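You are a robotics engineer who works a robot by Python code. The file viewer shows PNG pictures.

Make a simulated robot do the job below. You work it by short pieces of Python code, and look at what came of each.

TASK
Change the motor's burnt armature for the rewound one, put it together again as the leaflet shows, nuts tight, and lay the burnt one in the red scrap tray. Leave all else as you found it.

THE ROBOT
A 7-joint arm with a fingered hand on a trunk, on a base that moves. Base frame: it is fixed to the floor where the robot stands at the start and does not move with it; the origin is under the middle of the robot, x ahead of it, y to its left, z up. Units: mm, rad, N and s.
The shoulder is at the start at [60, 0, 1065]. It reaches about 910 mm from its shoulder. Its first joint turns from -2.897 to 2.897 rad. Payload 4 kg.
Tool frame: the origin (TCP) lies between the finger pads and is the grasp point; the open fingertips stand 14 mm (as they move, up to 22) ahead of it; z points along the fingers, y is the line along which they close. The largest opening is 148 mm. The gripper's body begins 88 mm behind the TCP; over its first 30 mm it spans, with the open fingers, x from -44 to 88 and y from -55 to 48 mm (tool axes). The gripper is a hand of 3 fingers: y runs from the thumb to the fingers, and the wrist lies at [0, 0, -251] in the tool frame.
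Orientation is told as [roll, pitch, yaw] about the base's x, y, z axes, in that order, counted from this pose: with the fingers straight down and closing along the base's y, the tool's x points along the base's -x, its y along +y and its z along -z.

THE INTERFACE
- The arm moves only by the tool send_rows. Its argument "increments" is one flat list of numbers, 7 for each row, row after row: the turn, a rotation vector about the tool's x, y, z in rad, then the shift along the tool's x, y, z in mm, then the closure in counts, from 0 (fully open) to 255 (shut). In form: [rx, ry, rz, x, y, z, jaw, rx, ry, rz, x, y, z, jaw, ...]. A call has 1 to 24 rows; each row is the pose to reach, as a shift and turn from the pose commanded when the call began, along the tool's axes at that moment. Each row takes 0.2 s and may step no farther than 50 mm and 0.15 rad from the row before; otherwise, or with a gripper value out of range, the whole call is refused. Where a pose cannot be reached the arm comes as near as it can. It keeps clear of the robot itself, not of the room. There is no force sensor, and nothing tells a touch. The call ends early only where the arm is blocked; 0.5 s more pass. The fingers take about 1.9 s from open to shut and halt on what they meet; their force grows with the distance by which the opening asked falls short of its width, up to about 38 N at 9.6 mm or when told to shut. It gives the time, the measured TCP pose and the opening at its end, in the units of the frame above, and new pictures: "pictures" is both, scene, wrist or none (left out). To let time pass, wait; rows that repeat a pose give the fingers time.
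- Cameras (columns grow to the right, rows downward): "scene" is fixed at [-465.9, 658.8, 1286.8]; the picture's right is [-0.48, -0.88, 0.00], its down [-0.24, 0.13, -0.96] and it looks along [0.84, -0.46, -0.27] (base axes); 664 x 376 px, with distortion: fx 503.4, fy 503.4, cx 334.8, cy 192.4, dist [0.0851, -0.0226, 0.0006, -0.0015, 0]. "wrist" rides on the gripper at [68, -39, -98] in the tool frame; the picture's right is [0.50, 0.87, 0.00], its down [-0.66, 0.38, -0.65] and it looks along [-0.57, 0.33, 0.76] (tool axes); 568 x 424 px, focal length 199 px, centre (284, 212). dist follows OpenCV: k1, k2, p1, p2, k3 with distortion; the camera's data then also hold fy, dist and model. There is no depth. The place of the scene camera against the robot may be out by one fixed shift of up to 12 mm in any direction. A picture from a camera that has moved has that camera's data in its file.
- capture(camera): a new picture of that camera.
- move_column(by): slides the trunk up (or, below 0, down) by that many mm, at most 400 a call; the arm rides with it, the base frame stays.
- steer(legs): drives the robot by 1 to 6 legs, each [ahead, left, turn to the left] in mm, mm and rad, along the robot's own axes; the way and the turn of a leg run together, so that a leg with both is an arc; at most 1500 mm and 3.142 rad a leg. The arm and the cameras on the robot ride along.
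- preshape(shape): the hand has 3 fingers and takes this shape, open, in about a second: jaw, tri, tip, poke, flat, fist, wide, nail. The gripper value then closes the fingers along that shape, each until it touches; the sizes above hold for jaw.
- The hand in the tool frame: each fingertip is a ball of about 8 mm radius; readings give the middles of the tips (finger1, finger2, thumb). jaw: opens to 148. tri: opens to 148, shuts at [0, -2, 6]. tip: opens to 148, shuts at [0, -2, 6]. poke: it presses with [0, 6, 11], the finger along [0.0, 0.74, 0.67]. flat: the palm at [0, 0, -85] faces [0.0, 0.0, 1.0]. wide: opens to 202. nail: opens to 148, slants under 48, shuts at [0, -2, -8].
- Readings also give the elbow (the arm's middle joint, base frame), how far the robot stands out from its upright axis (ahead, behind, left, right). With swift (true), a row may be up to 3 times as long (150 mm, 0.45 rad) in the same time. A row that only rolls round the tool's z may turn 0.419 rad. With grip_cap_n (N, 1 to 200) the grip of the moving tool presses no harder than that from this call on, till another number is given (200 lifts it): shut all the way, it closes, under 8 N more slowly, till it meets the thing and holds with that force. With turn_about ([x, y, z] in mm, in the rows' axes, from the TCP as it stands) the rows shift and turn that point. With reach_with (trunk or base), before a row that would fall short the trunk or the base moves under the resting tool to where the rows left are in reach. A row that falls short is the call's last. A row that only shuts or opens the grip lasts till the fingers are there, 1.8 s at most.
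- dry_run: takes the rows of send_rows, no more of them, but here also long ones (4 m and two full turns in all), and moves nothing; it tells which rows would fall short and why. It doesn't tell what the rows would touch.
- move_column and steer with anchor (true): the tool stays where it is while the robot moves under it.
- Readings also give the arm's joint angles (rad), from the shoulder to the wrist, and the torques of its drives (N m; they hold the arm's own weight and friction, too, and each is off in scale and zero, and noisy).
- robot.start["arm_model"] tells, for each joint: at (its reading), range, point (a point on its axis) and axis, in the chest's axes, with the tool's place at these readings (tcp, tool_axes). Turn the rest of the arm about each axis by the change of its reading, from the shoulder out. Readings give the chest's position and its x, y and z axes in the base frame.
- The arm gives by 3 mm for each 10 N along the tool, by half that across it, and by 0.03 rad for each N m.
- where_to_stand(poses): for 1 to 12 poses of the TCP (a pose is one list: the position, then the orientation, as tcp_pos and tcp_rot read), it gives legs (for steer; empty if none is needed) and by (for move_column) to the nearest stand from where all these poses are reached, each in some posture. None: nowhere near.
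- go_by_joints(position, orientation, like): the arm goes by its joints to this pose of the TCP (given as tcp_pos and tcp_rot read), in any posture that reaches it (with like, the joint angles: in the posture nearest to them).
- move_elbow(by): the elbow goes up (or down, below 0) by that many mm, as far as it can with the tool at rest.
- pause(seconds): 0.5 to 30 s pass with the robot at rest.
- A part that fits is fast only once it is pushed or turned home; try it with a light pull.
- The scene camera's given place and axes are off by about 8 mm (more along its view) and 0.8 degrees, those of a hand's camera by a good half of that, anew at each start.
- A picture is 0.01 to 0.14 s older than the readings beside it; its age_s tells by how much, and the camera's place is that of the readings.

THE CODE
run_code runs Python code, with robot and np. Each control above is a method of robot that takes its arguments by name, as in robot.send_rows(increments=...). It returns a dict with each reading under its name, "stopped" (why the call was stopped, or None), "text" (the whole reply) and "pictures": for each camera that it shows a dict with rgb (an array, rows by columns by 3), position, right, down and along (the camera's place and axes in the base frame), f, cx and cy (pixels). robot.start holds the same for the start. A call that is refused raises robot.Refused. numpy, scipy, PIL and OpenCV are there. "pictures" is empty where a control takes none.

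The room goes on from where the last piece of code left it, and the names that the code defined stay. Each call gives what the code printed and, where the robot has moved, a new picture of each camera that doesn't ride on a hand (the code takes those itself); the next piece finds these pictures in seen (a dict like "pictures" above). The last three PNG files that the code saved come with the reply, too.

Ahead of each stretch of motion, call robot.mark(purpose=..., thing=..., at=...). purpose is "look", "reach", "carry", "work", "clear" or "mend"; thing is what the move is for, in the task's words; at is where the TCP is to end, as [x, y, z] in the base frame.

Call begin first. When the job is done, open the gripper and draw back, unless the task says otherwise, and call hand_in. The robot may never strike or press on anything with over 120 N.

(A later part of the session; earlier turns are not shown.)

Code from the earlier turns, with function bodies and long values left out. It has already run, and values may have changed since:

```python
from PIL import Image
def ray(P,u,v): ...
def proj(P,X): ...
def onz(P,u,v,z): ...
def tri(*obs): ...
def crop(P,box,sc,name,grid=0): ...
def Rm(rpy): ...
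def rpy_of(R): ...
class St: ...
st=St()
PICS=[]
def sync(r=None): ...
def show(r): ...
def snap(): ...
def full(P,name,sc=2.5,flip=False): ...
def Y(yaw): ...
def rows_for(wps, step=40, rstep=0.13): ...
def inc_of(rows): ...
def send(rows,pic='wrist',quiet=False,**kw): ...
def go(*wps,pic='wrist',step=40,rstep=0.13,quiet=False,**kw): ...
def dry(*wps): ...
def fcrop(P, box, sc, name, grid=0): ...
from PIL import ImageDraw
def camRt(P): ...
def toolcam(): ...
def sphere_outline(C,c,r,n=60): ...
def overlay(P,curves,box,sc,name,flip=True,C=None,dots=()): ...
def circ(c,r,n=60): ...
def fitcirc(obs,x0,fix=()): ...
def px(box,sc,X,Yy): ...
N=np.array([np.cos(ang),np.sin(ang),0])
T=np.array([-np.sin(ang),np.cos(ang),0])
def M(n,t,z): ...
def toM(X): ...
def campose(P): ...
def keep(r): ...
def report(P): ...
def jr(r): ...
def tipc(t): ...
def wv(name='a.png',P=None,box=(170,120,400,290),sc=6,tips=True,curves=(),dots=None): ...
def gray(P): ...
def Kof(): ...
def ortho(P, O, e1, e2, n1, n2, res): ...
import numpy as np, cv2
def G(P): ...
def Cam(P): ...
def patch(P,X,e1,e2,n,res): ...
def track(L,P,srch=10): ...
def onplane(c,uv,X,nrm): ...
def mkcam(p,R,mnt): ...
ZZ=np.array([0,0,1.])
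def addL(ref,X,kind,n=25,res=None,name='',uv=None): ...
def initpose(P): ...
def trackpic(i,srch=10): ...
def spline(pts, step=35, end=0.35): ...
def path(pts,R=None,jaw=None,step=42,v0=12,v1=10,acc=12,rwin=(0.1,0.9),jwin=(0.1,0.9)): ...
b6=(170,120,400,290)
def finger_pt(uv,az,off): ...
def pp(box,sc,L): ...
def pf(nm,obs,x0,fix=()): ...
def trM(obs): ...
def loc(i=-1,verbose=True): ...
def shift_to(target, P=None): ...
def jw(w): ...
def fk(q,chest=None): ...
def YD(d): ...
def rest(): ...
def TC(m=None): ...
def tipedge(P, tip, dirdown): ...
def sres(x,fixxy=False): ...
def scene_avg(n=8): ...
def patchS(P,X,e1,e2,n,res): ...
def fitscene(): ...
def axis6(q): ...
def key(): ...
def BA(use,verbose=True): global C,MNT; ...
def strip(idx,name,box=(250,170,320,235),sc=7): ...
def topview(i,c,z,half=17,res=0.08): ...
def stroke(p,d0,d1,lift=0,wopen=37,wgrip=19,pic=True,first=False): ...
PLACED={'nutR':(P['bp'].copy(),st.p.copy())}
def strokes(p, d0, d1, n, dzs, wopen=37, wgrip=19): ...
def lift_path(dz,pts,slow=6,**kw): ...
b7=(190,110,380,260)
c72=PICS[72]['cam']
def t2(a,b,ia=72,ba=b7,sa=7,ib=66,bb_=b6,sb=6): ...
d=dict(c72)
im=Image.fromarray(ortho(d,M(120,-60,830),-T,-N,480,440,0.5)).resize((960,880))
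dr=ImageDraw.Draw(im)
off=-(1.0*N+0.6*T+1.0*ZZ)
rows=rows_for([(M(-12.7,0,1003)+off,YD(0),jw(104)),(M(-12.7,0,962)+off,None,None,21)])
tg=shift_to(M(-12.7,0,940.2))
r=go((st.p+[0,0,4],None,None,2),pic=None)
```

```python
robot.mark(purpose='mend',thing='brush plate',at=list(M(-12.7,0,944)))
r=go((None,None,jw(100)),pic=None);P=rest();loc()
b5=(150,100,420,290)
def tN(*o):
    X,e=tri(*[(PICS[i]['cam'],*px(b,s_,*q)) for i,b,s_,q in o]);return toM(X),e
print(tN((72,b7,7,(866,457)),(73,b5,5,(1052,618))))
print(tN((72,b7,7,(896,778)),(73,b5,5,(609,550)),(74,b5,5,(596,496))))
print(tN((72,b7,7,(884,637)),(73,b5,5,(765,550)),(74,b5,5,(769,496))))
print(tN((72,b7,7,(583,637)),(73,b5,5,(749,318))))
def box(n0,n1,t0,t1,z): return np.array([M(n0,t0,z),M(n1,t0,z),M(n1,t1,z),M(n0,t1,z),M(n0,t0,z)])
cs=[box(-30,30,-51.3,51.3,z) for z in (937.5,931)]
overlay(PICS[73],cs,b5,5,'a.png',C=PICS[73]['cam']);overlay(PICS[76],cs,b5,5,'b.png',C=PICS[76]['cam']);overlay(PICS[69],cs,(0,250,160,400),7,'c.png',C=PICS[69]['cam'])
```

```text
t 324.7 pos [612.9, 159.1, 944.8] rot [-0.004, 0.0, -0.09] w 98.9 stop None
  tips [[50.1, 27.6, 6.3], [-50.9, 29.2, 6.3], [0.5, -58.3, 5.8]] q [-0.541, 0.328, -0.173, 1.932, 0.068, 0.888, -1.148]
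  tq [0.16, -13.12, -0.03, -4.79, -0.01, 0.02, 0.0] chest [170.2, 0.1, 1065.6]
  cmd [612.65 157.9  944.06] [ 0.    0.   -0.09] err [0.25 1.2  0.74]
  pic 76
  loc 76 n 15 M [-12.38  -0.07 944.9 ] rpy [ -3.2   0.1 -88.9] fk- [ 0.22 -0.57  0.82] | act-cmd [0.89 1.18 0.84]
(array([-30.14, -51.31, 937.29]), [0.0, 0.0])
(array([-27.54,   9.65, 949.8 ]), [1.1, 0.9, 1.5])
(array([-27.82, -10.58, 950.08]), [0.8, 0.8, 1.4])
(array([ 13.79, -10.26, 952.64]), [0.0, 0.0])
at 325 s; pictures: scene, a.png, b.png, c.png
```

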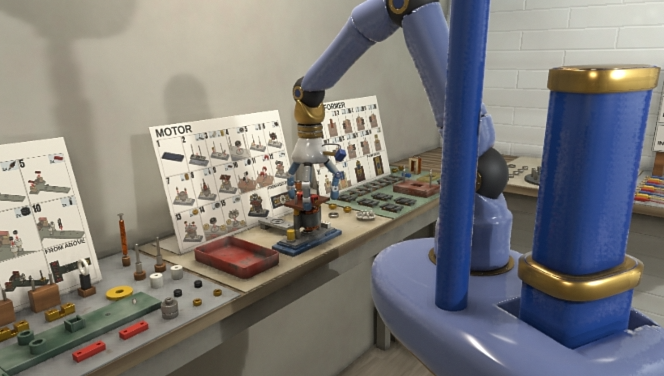

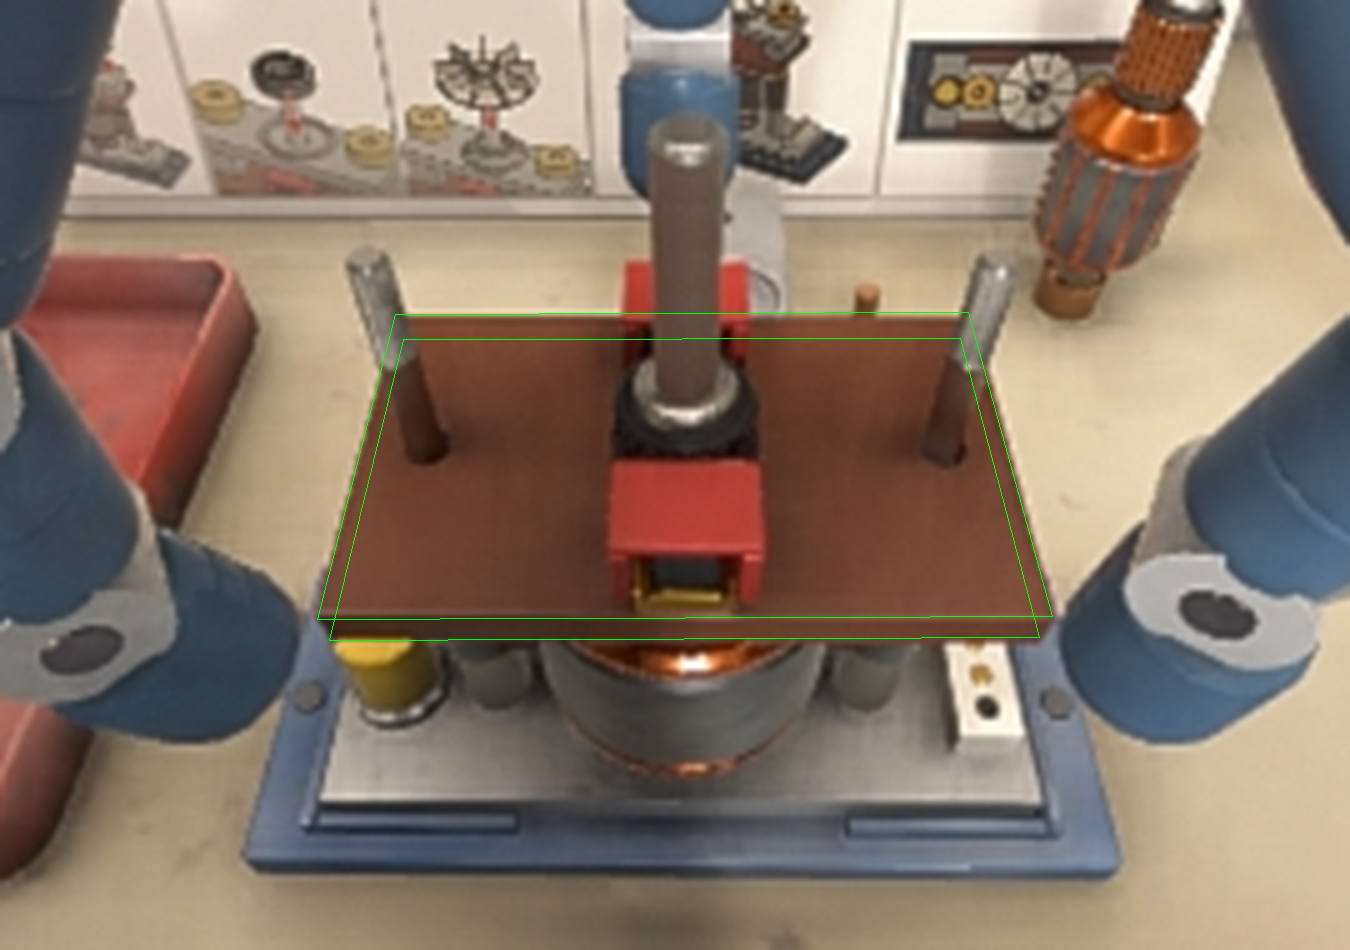

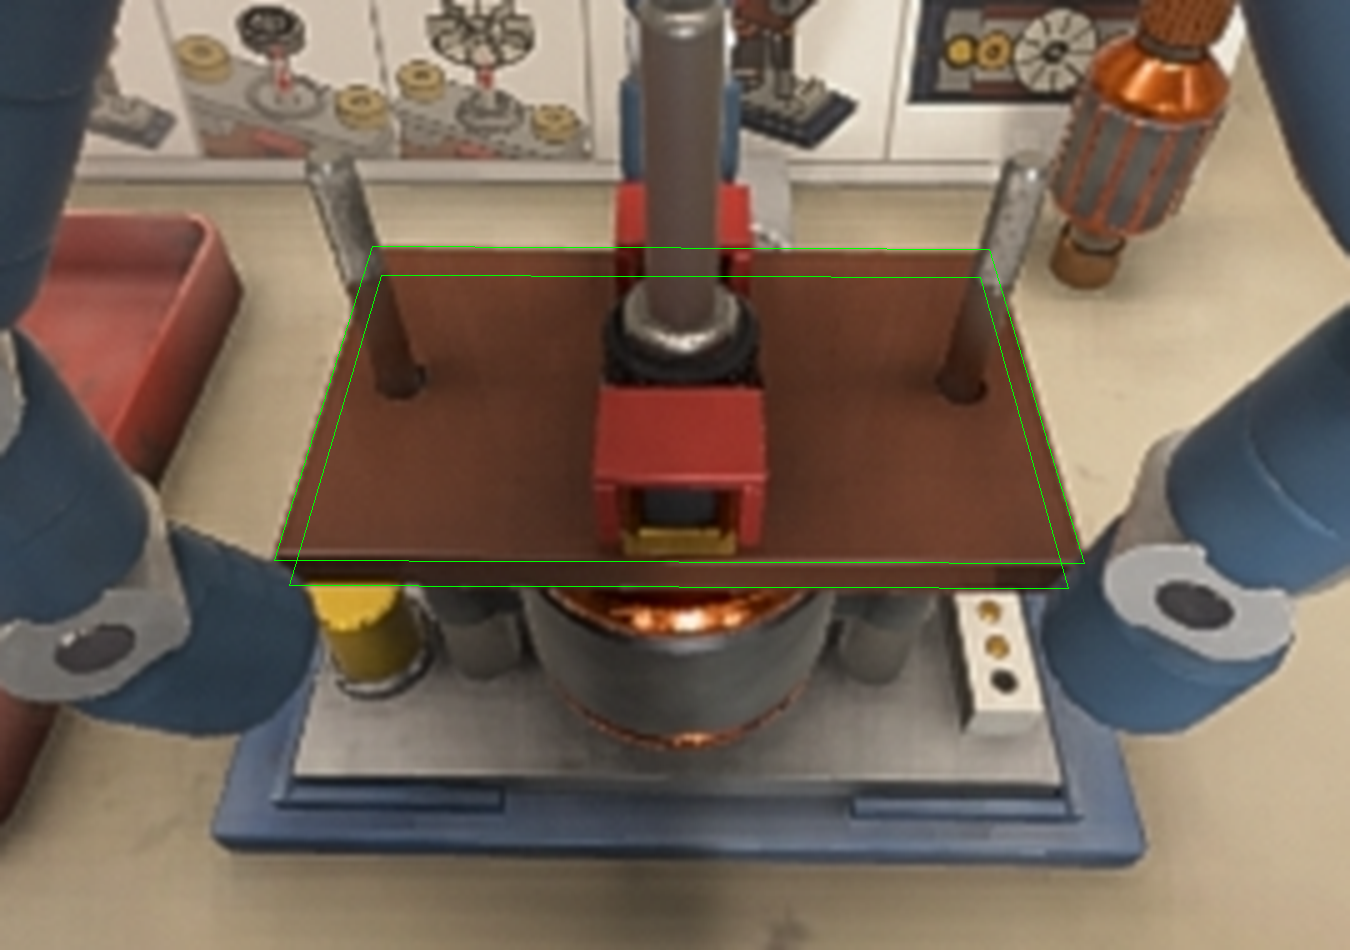

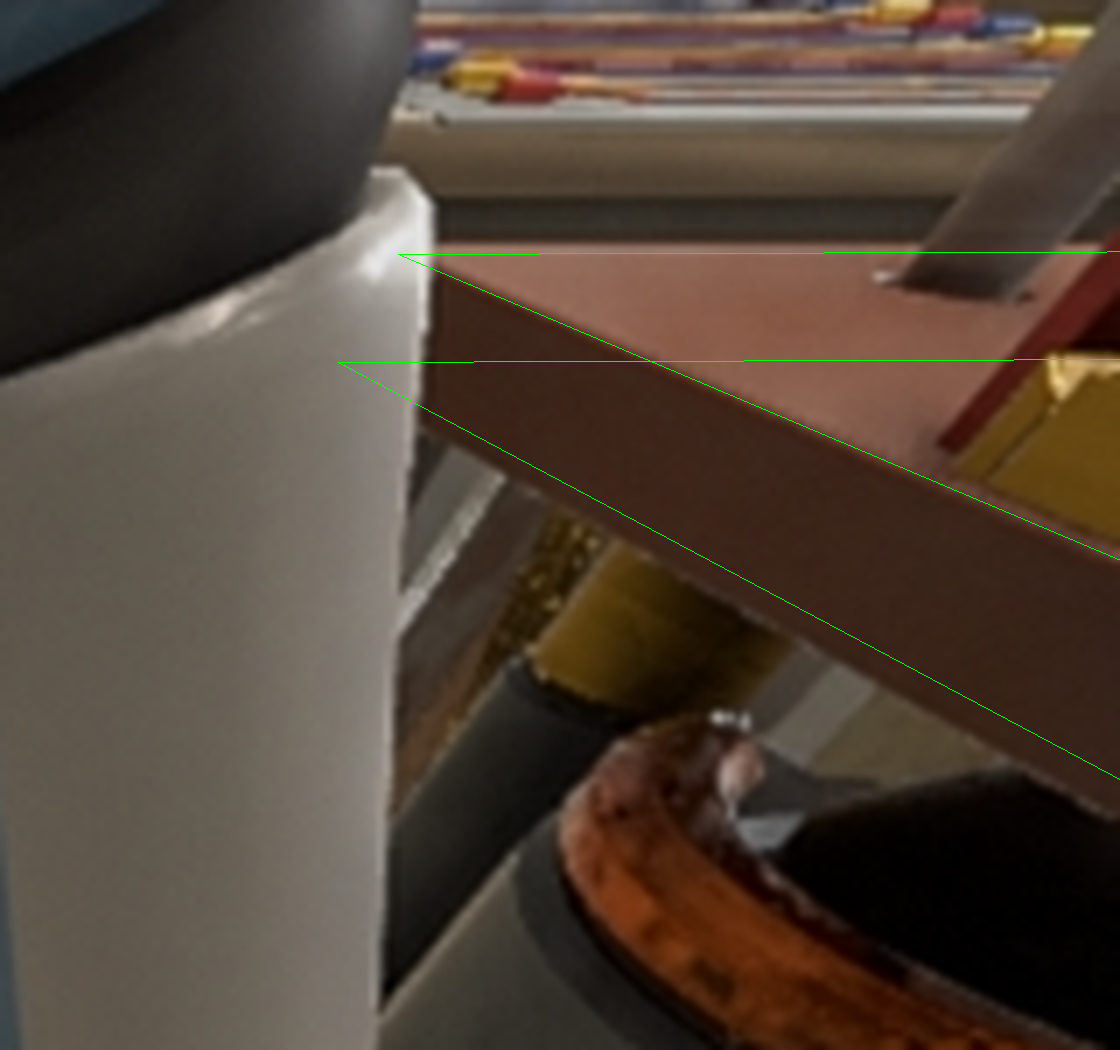

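```python
def clipm(sg,dz=0,dn=0):
    a,b=sg*13.8+dn,sg*27.4+dn
    return [box(a,b,-10.3,9.9,951.6+dz),np.array([M(b,-10.3,951.6+dz),M(b,-10.3,938+dz)]),np.array([M(b,9.9,951.6+dz),M(b,9.9,938+dz)]),np.array([M(sg*28.8,-7.2,937.5),M(sg*28.8,6.8,937.5)])]
ims=[]
for i in (66,73,76):
    c=PICS[i]['cam'];u,v=proj(c,M(0,0,945));bx=(int(u)-30,int(v)-48,int(u)+30,int(v)+42)
    overlay(PICS[i],clipm(-1)+clipm(1),bx,9,'t.png',C=c);ims.append(np.array(Image.open('t.png')))
Image.fromarray(np.hstack(ims)).save('a.png')
```

```text
at 325 s; pictures: t.png, a.png
```

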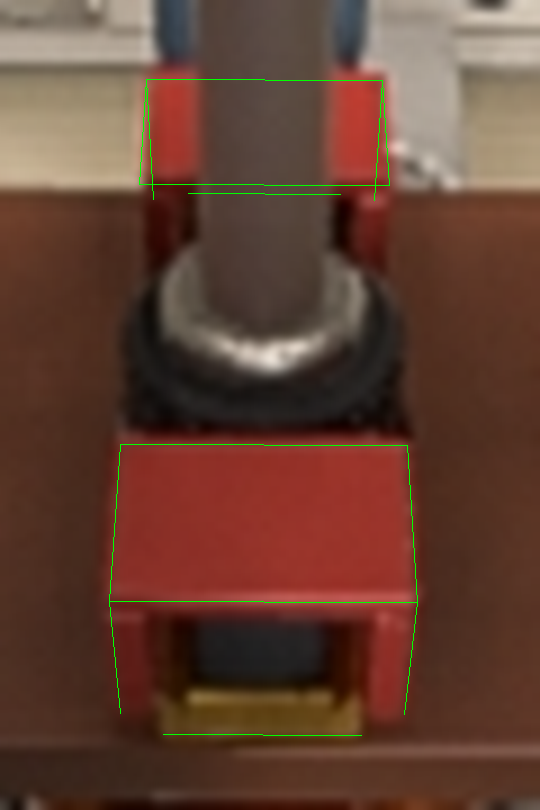

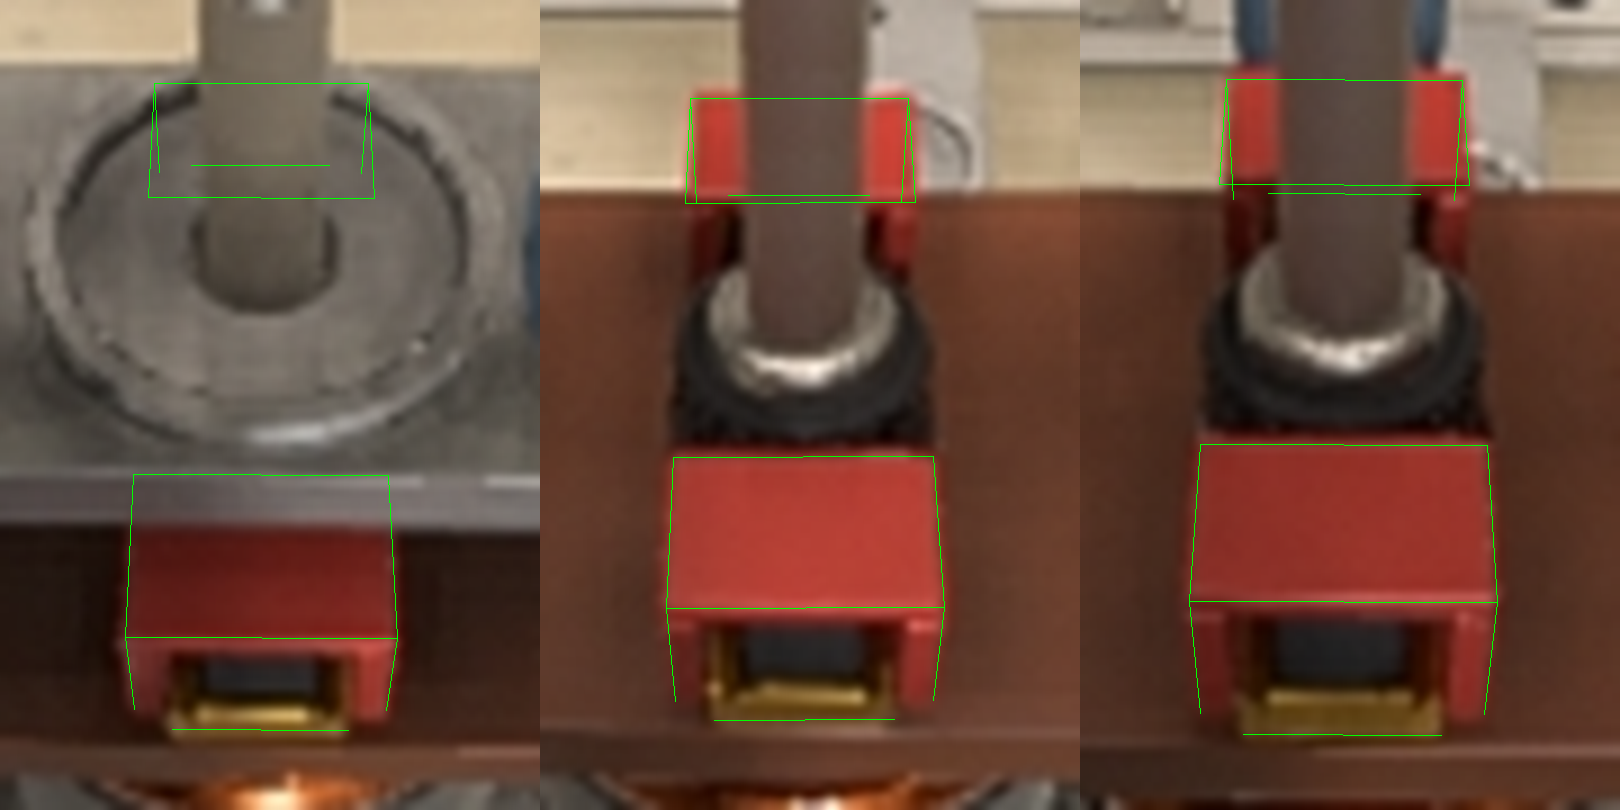

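```python
robot.mark(purpose='reach',thing='brush plate',at=list(M(0,-15.4,940)))
tg=shift_to(M(0,-15.4,939.8))
r=go((st.p+[0,0,12],None,None),(tg+[0,0,16],YD(30),jw(90)),(tg+[0,0,6],None,None),(tg,None,None),pic=None)
P=rest();loc();wv('a.png',box=(130,90,440,300),sc=4.5)
```

```text
t 326.8 pos [630.3, 151.5, 939.6] rot [-0.003, 0.003, 0.428] w 89.7 stop None
  tips [[45.2, 26.0, 5.5], [-44.4, 25.6, 5.7], [-0.7, -53.2, 5.2]] q [-0.424, 0.367, -0.073, 1.885, 0.031, 0.894, -1.663]
  tq [0.43, -13.87, 0.02, -4.93, 0.0, -0.05, -0.02] chest [170.1, 0.1, 1065.6]
  cmd [630.3  149.15 938.96] [0.   0.   0.43] err [-0.    2.35  0.64]
  pic 77
  loc 77 n 17 M [  0.27 -14.58 939.96] rpy [ -2.2   3.6 428.5] fk- [-0.09  0.37  0.79] | act-cmd [1.16 2.   1.  ]
at 327 s; pictures: scene, a.png
```

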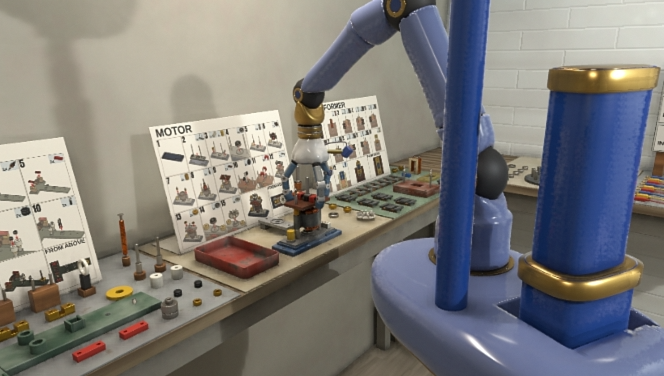

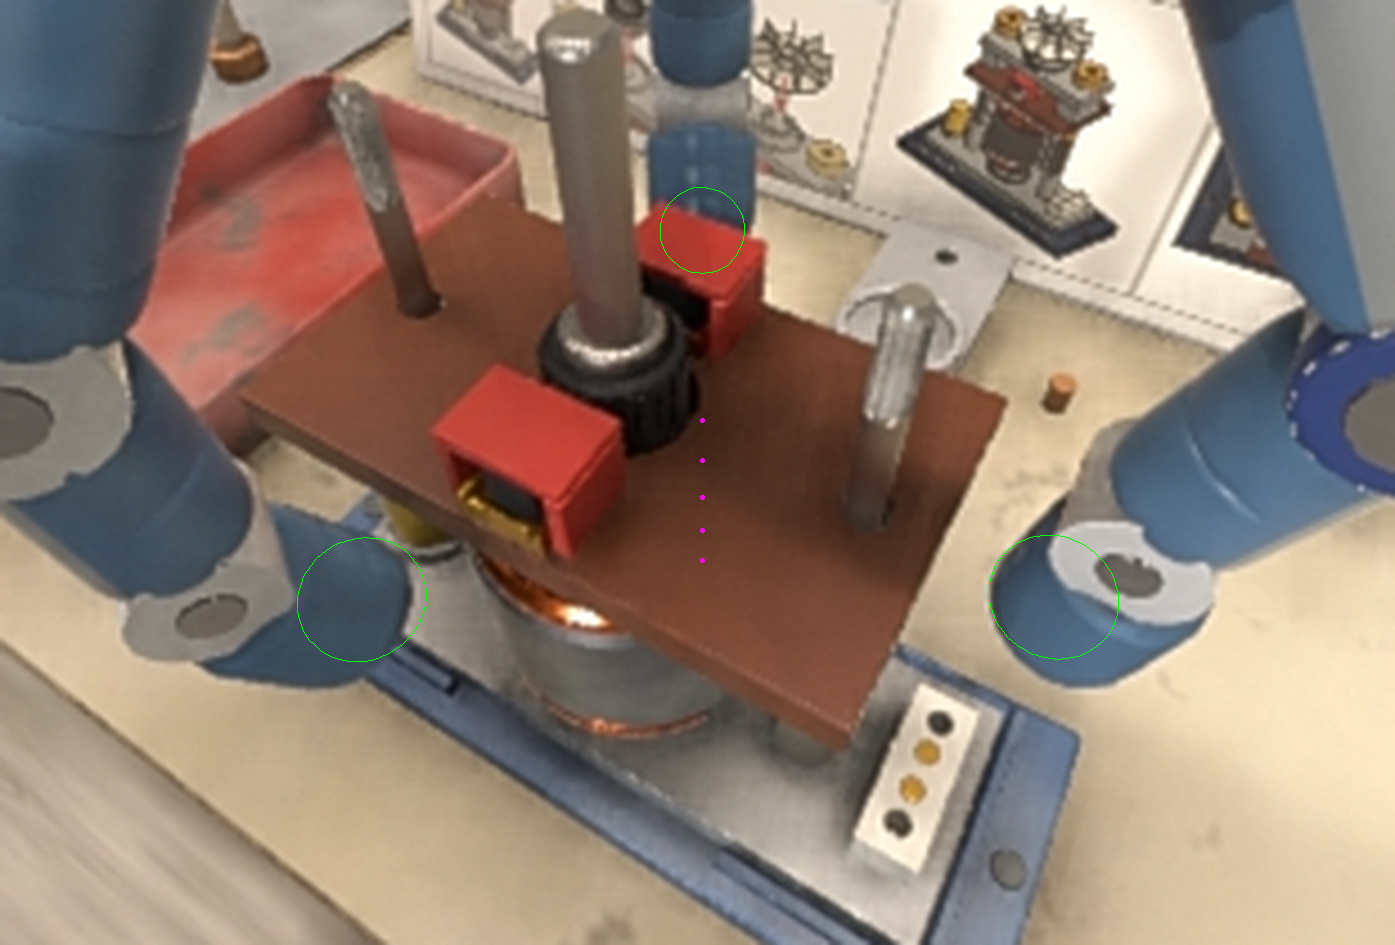

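```python
b45=(130,90,440,300)
r=go((st.p-0.8*T-[0,0,0.9],None,jw(78)),(None,None,jw(66)),(None,None,None),(None,None,None),(None,None,None),pic=None,grip_cap_n=8)
P=rest();loc();wv('a.png',box=b45,sc=4.5)
robot.mark(purpose='carry',thing='brush plate',at=list(M(119,-29,865)))
r=go((st.p+[0,0,5],None,None,2.5),pic=None)
P=rest();loc();wv('b.png',box=b45,sc=4.5)
```

```text
t 328.9 pos [632.4, 150.6, 937.9] rot [-0.003, 0.001, 0.428] w 67.7 stop None
  tips [[36.2, 20.5, 5.9], [-36.2, 20.3, 5.8], [-0.1, -42.4, 5.8]] q [-0.421, 0.37, -0.073, 1.883, 0.031, 0.89, -1.667]
  tq [0.13, -14.11, 0.02, -4.82, -0.04, 0.0, -0.02] chest [170.2, 0.1, 1065.6]
  cmd [630.64 148.42 938.06] [0.   0.   0.43] err [ 1.76  2.18 -0.16]
  pic 78
  loc 78 n 15 M [  0.92 -15.91 939.1 ] rpy [ -1.9   2.5 428.7] fk- [0.64 0.26 0.91] | act-cmd [1.81 1.48 1.04]
t 329.8 pos [632.2, 150.9, 944.1] rot [-0.004, 0.001, 0.428] w 67.5 stop None
  tips [[35.4, 21.0, 6.2], [-36.2, 20.3, 5.8], [-0.1, -41.3, 5.9]] q [-0.421, 0.363, -0.073, 1.878, 0.03, 0.902, -1.665]
  tq [0.38, -13.9, -0.18, -5.15, -0.04, 0.07, -0.02] chest [170.2, 0.1, 1065.6]
  cmd [630.64 148.42 943.06] [0.   0.   0.43] err [1.56 2.48 1.04]
  pic 79
  loc 79 n 16 M [  1.03 -15.66 943.91] rpy [ -3.1   2.  428. ] fk- [ 0.5  -0.03  0.49] | act-cmd [1.92 1.73 0.85]
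at 330 s; pictures: scene, a.png, b.png
```

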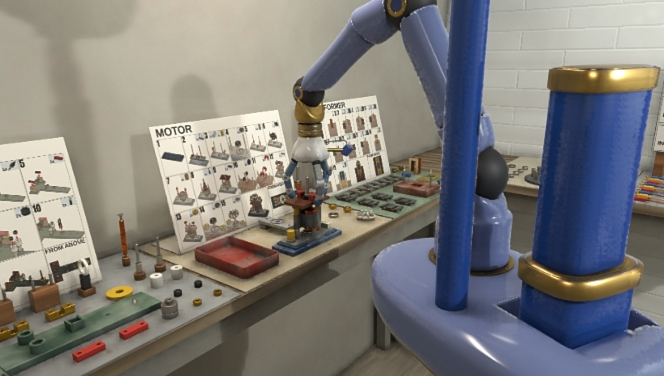

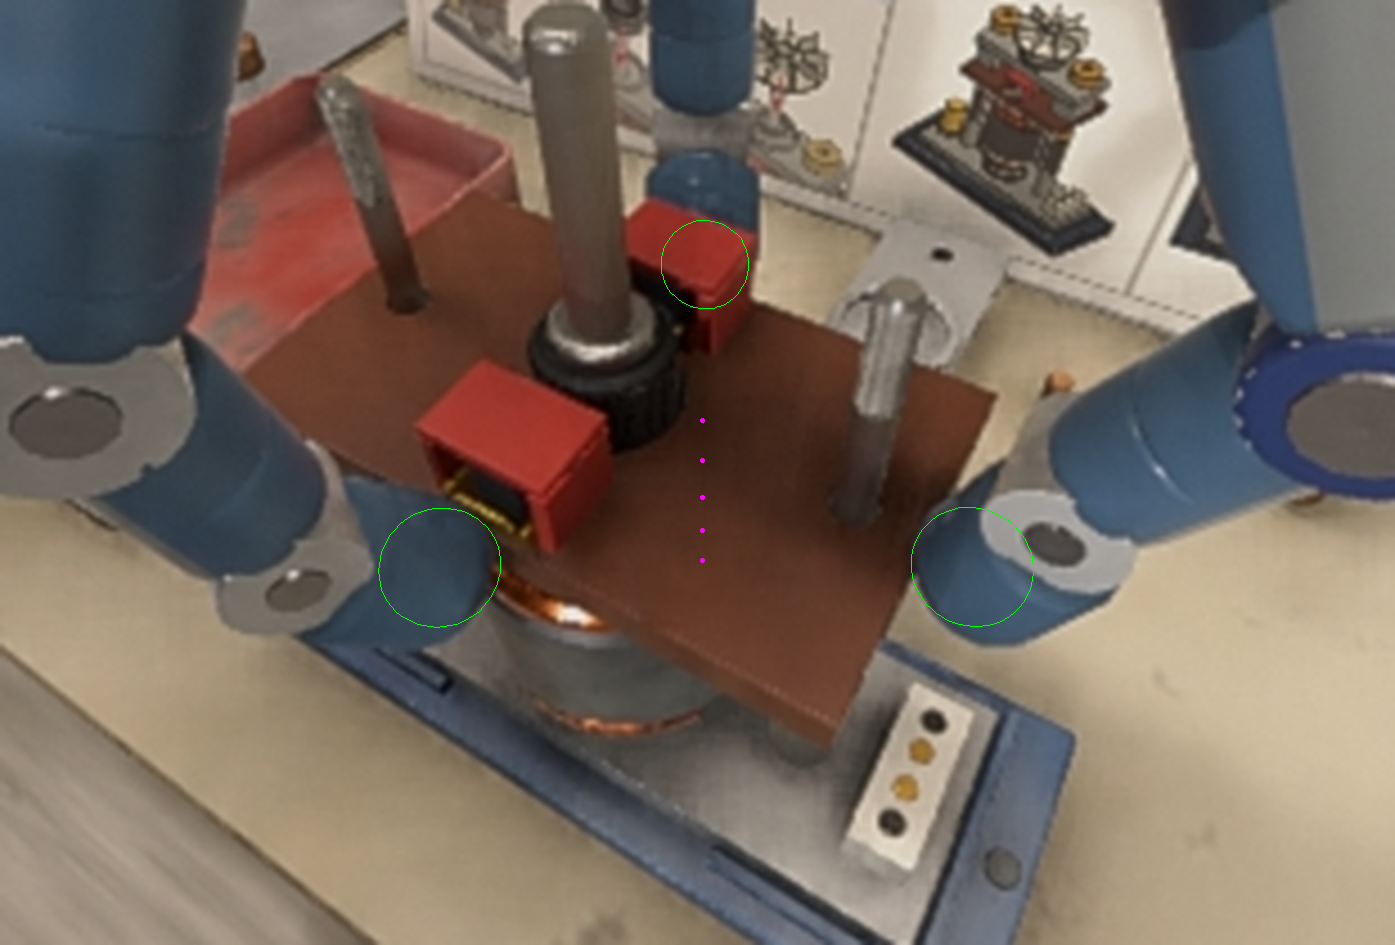

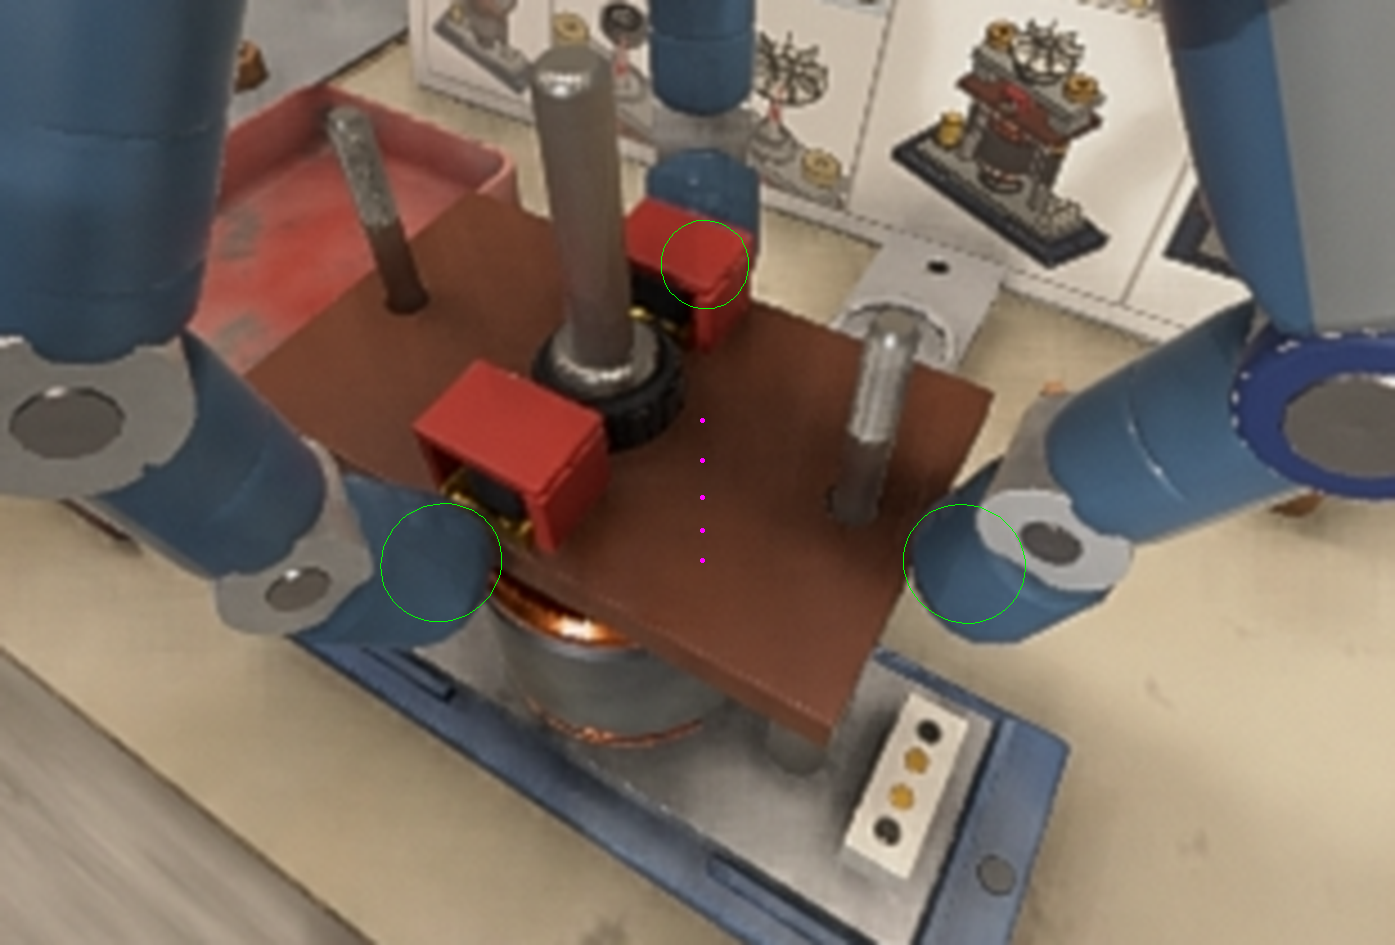

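```python
bc=toM(onz(PICS[70]['cam'],*px(b6,6,691,509),851));print(bc)
PL_GRIP=(PICS[78]['bp'].copy(),PICS[78]['bR'].copy())
p0=st.p-0.6*N
tg=M(bc[0]+0.9,bc[1]-15.8,869)-(1.3*N+1.2*T+0.8*ZZ)
rows=rows_for([(p0+[0,0,45],None,None,9)]);ps=st.p.copy();st.p=rows[-1][0]
rows+=path([p0+[0,0,85],tg+[0,0,155],tg],v0=11,v1=6,step=32);st.p=ps
r=send(rows,pic=None);P=rest();loc();wv('a.png',box=b45,sc=4.5)
```

```text
[119.55 -14.11 851.  ]
t 333.7 pos [745.8, 187.0, 868.2] rot [-0.004, 0.003, 0.428] w 67.2 stop None
  tips [[35.4, 21.0, 6.2], [-35.5, 21.1, 5.7], [-0.1, -41.3, 5.9]] q [-0.387, 0.792, -0.063, 1.396, 0.052, 0.958, -1.684]
  tq [0.15, -20.46, -0.35, -5.29, -0.01, -0.07, -0.01] chest [170.3, 0.2, 1065.8]
  cmd [745.42 186.11 868.2 ] [0.   0.   0.43] err [0.38 0.89 0.  ]
  pic 80
  loc 80 n 5 M [119.99 -30.93 868.21] rpy [ -3.1   4.1 427.8] fk- [ 0.43 -0.57  0.17] | act-cmd [0.84 0.18 0.01]
at 334 s; pictures: scene, a.png
```

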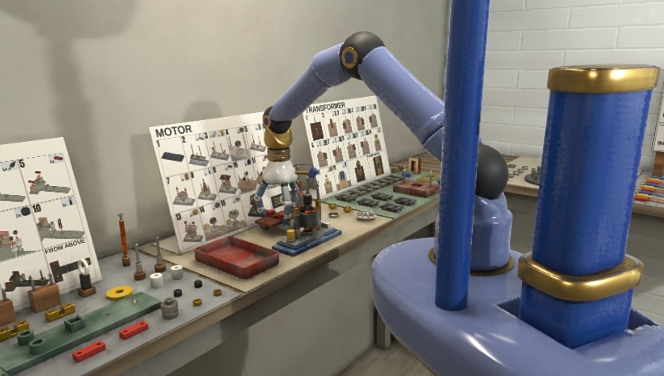

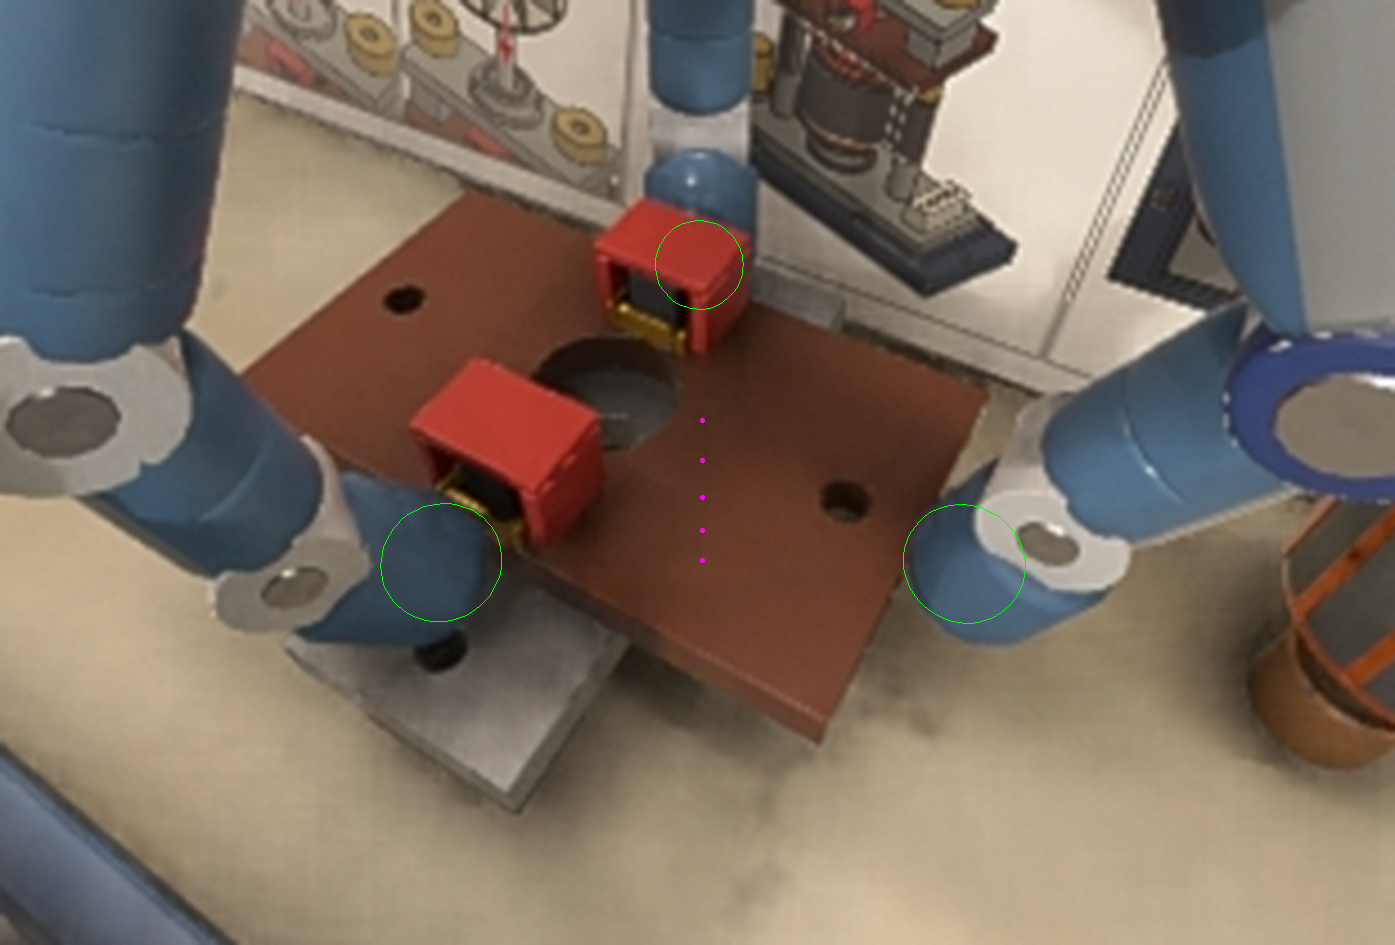

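```python
r=go((st.p-[0,0,3.8]+0.8*T,None,None),(None,None,jw(86)),pic=None)
P=rest();loc();wv('a.png',box=b45,sc=4.5);PLACED['plate']=(P['bp'].copy(),st.p.copy(),st.R.copy())
robot.mark(purpose='reach',thing='burnt armature',at=list(M(0,0,991)))
off=-(1.0*N+1.2*T+1.0*ZZ)
r=send(path([st.p+[0,0,150],M(20,-5,1040),M(0,0,1035)+off,M(0,0,1008)+off],jaw=jw(30),jwin=(0.25,0.7)),pic=None)
P=rest();loc();wv('b.png',box=(190,90,380,260),sc=7)
```

```text
t 335.4 pos [745.1, 186.8, 865.8] rot [-0.003, 0.001, 0.428] w 86.7 stop None
  tips [[43.1, 25.9, 6.2], [-48.7, 27.0, 5.8], [0.1, -51.4, 4.6]] q [-0.389, 0.792, -0.061, 1.405, 0.052, 0.948, -1.684]
  tq [0.15, -19.41, -0.16, -4.8, 0.01, 0.05, 0.01] chest [170.2, 0.1, 1065.8]
  cmd [745.09 186.83 864.4 ] [0.   0.   0.43] err [ 0.01 -0.03  1.4 ]
  pic 81
  loc 81 n 5 M [119.29 -30.14 865.43] rpy [ -1.7   1.5 428.2] fk- [0.1  0.69 0.36] | act-cmd [0.15 0.17 1.03]
t 337.7 pos [625.3, 166.1, 1007.9] rot [-0.003, 0.001, 0.428] w 30.9 stop None
  tips [[17.2, 10.2, 3.4], [-18.1, 10.0, 4.0], [-0.4, -21.2, 4.5]] q [-0.447, 0.274, -0.059, 1.789, 0.016, 1.08, -1.614]
  tq [0.13, -12.92, 0.13, -5.2, -0.04, 0.1, 0.02] chest [170.1, 0.1, 1066.2]
  cmd [ 623.77  163.07 1007.  ] [0.   0.   0.43] err [1.53 3.03 0.9 ]
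  pic 82
  loc 82 n 18 M [   0.65    0.4  1008.03] rpy [ -2.5   2.  428.2] fk- [ 0.32 -0.11  0.88] | act-cmd [1.65 1.6  1.03]
at 338 s; pictures: scene, a.png, b.png
```

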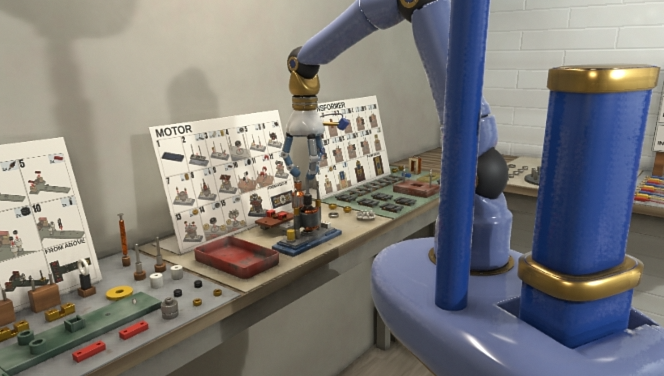

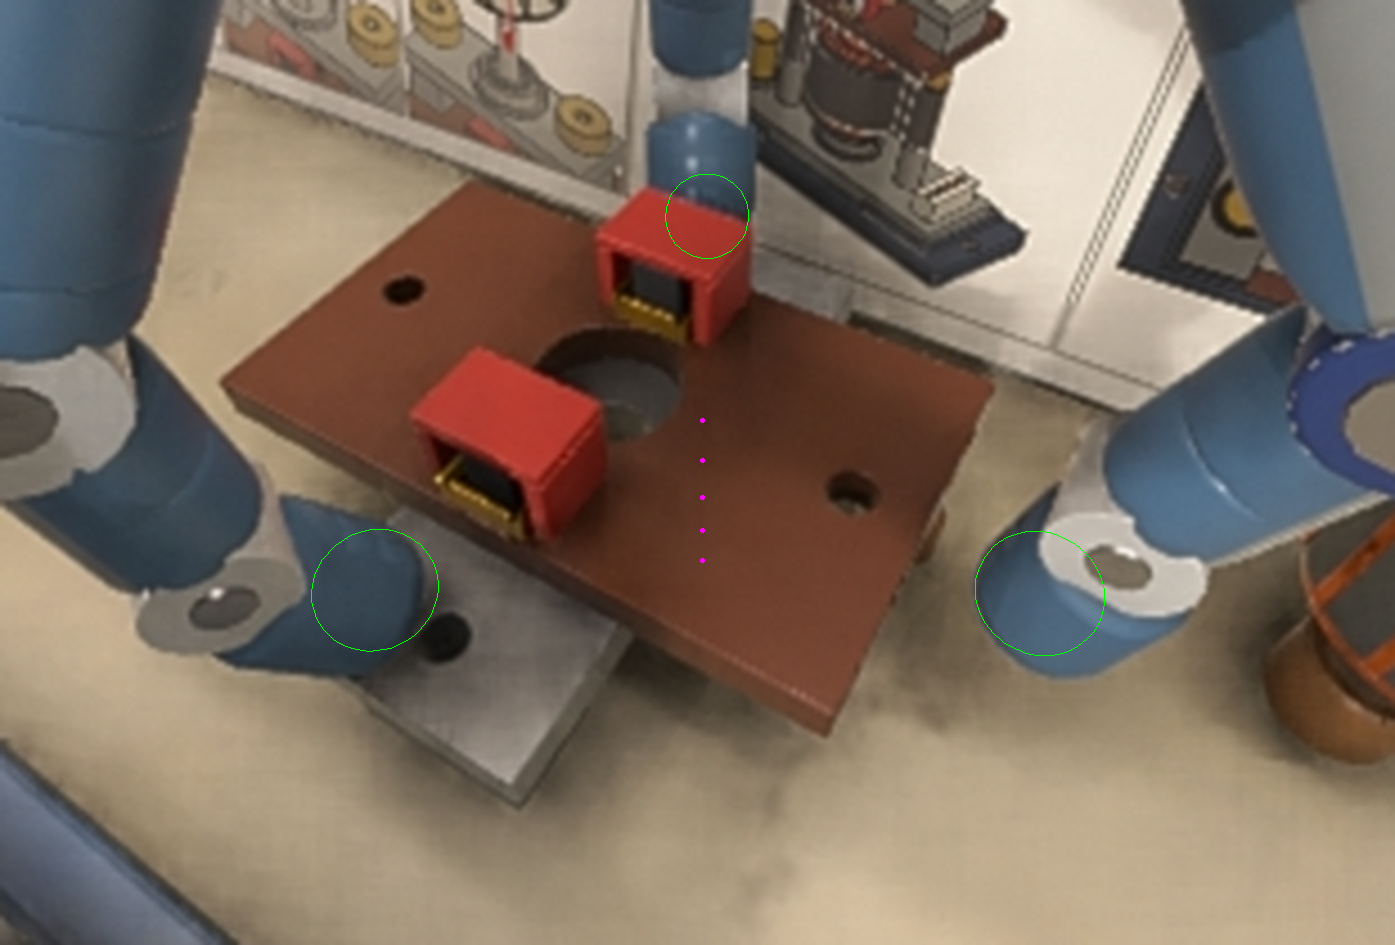

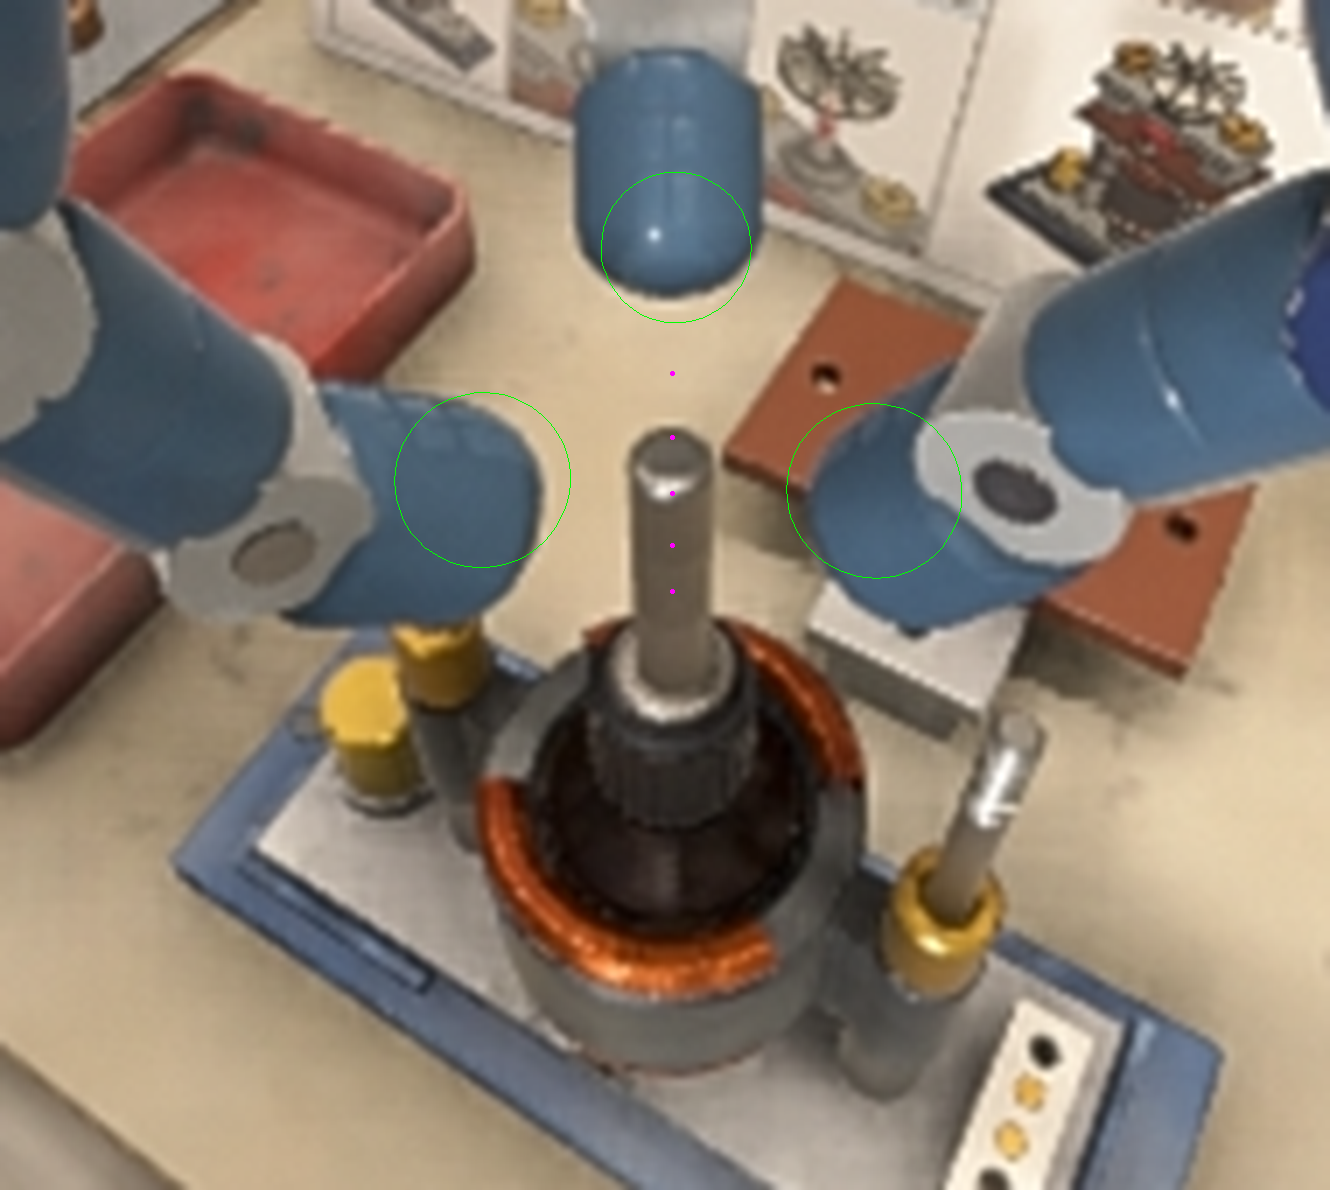

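```python
import inspect
print(PLACED.keys())
print(toM(st.p), st.jaw)
```

```text
dict_keys(['nutR', 'nutL', 'brg', 'bridge_grip', 'bridge', 'plate'])
[  -1.    -1.2 1007. ] 203
at 338 s; pictures: none, as the robot has not moved
```

```python
P=rest();loc()
wv('a.png',curves=[])
full('b.png') if 'name' in inspect.signature(full).parameters else None
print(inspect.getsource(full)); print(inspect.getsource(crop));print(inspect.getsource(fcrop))
S=scene_avg(8)
Image.fromarray(S['rgb']).resize((1328,752),Image.LANCZOS).save('c.png')
print(st.last['text'])
```

```text
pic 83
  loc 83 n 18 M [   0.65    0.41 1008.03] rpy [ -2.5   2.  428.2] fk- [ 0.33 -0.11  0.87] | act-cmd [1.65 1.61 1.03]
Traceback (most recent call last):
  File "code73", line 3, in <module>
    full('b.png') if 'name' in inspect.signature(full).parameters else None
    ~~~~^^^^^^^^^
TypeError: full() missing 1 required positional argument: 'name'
at 338 s; pictures: a.png
```

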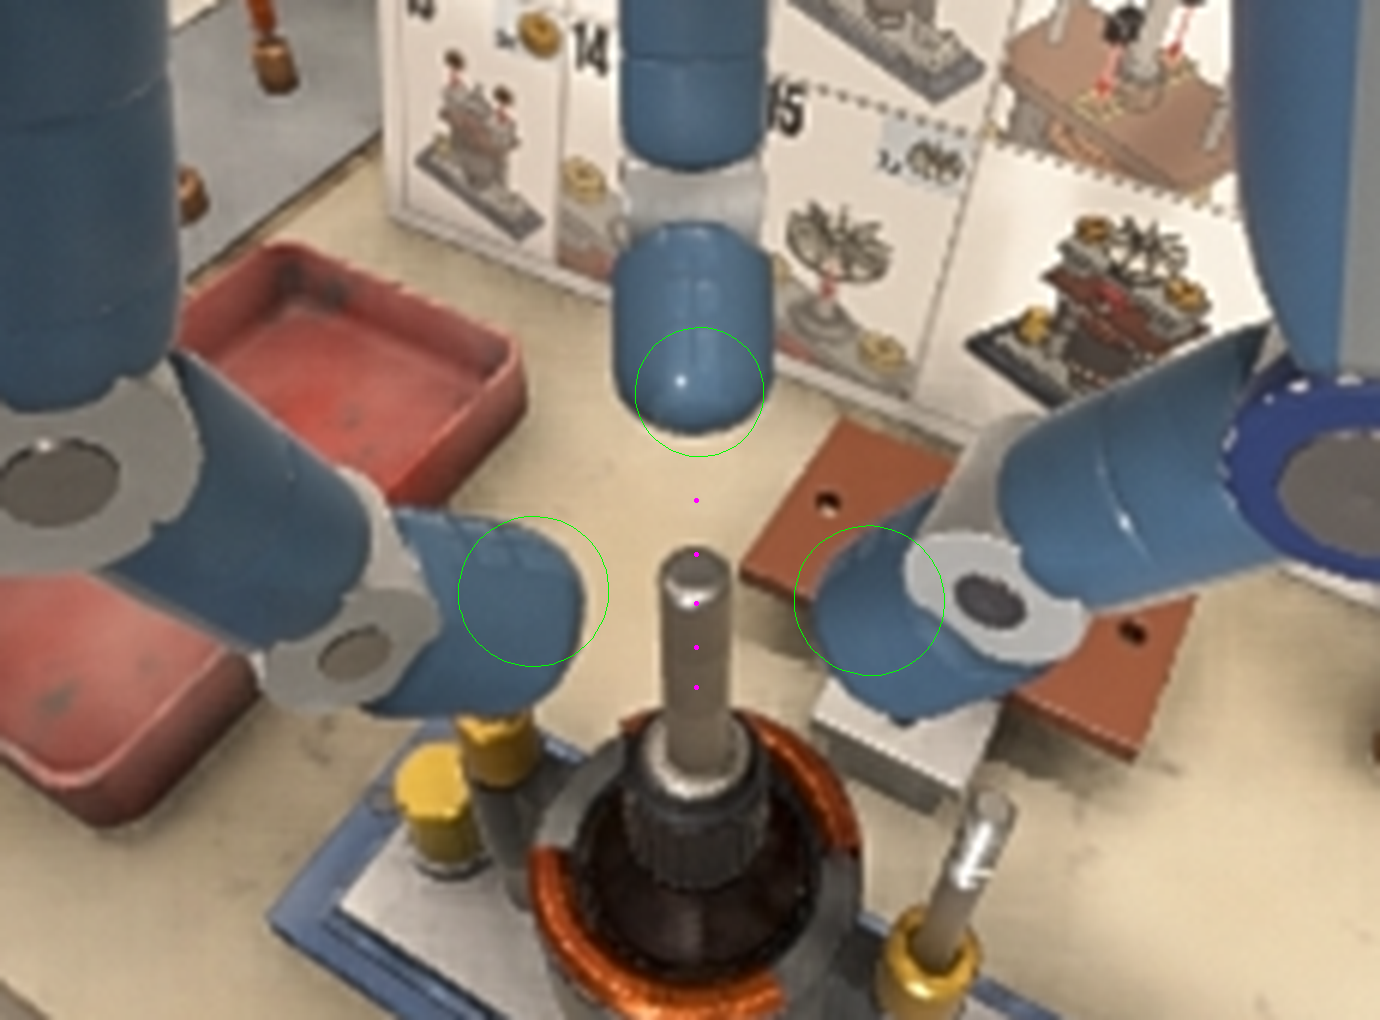

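```python
Image.fromarray(PICS[-1]['rgb']).resize((1420,1060),Image.LANCZOS).rotate(180).save('b.png')
S=scene_avg(8)
Image.fromarray(S['rgb']).resize((1328,752),Image.LANCZOS).save('c.png')
print(st.last['text'])
print(PLACED)
```

```text
clock: 337.7
tcp_pos: [625.3, 166.1, 1007.9]
tcp_rot: [-0.003, 0.001, 0.428]
grip_width: 30.9
shape: tip
fingertips: [[17.2, 10.2, 3.4], [-18.1, 10.0, 4.0], [-0.4, -21.2, 4.5]]
joint angles: [-0.447, 0.274, -0.059, 1.789, 0.016, 1.08, -1.614]
joint torques: [0.13, -12.92, 0.13, -5.2, -0.04, 0.1, 0.02]
elbow: [344.9, 54.5, 1382.4]
joints allow a turn about the tool's z of: [5.585, -1.396]
trunk travel left (down, up): [-500.0, 90.0]
robot x, y, heading: [170.5, -2.1, 0.001]
stands out: [506.0, 304.0, 336.0, 262.0]
chest position: [170.1, 0.1, 1066.2]
chest axes: [[1.0, 0.0, 0.0001], [0.0, 1.0, -0.0001], [-0.0001, 0.0001, 1.0]]
{'nutR': (array([786.53, -40.74, 841.01]), array([787.06, -41.18, 840.5 ])), 'nutL': (array([834.75, -18.01, 841.58]), array([835.21, -19.03, 840.6 ])), 'brg': (array([768.7 ,  19.11, 830.87]), array([767.44,  15.84, 831.2 ])), 'bridge_grip': (array([624.96, 164.77, 961.24]), array([[-1.  ,  0.09, -0.  ],
       [ 0.09,  1.  , -0.  ],
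       [ 0.  , -0.  , -1.  ]])), 'bridge': (array([737.95, 201.82, 853.  ]), array([737.65, 200.26, 853.4 ]), array([[ 0.09,  1.  ,  0.  ],
       [ 1.  , -0.09,  0.  ],
       [ 0.  ,  0.  , -1.  ]])), 'plate': (array([745.15, 187.05, 865.43]), array([745.09, 186.83, 864.4 ]), array([[-0.91, -0.42,  0.  ],
       [-0.42,  0.91,  0.  ],
       [ 0.  ,  0.  , -1.  ]]))}
at 338 s; pictures: b.png, c.png
```

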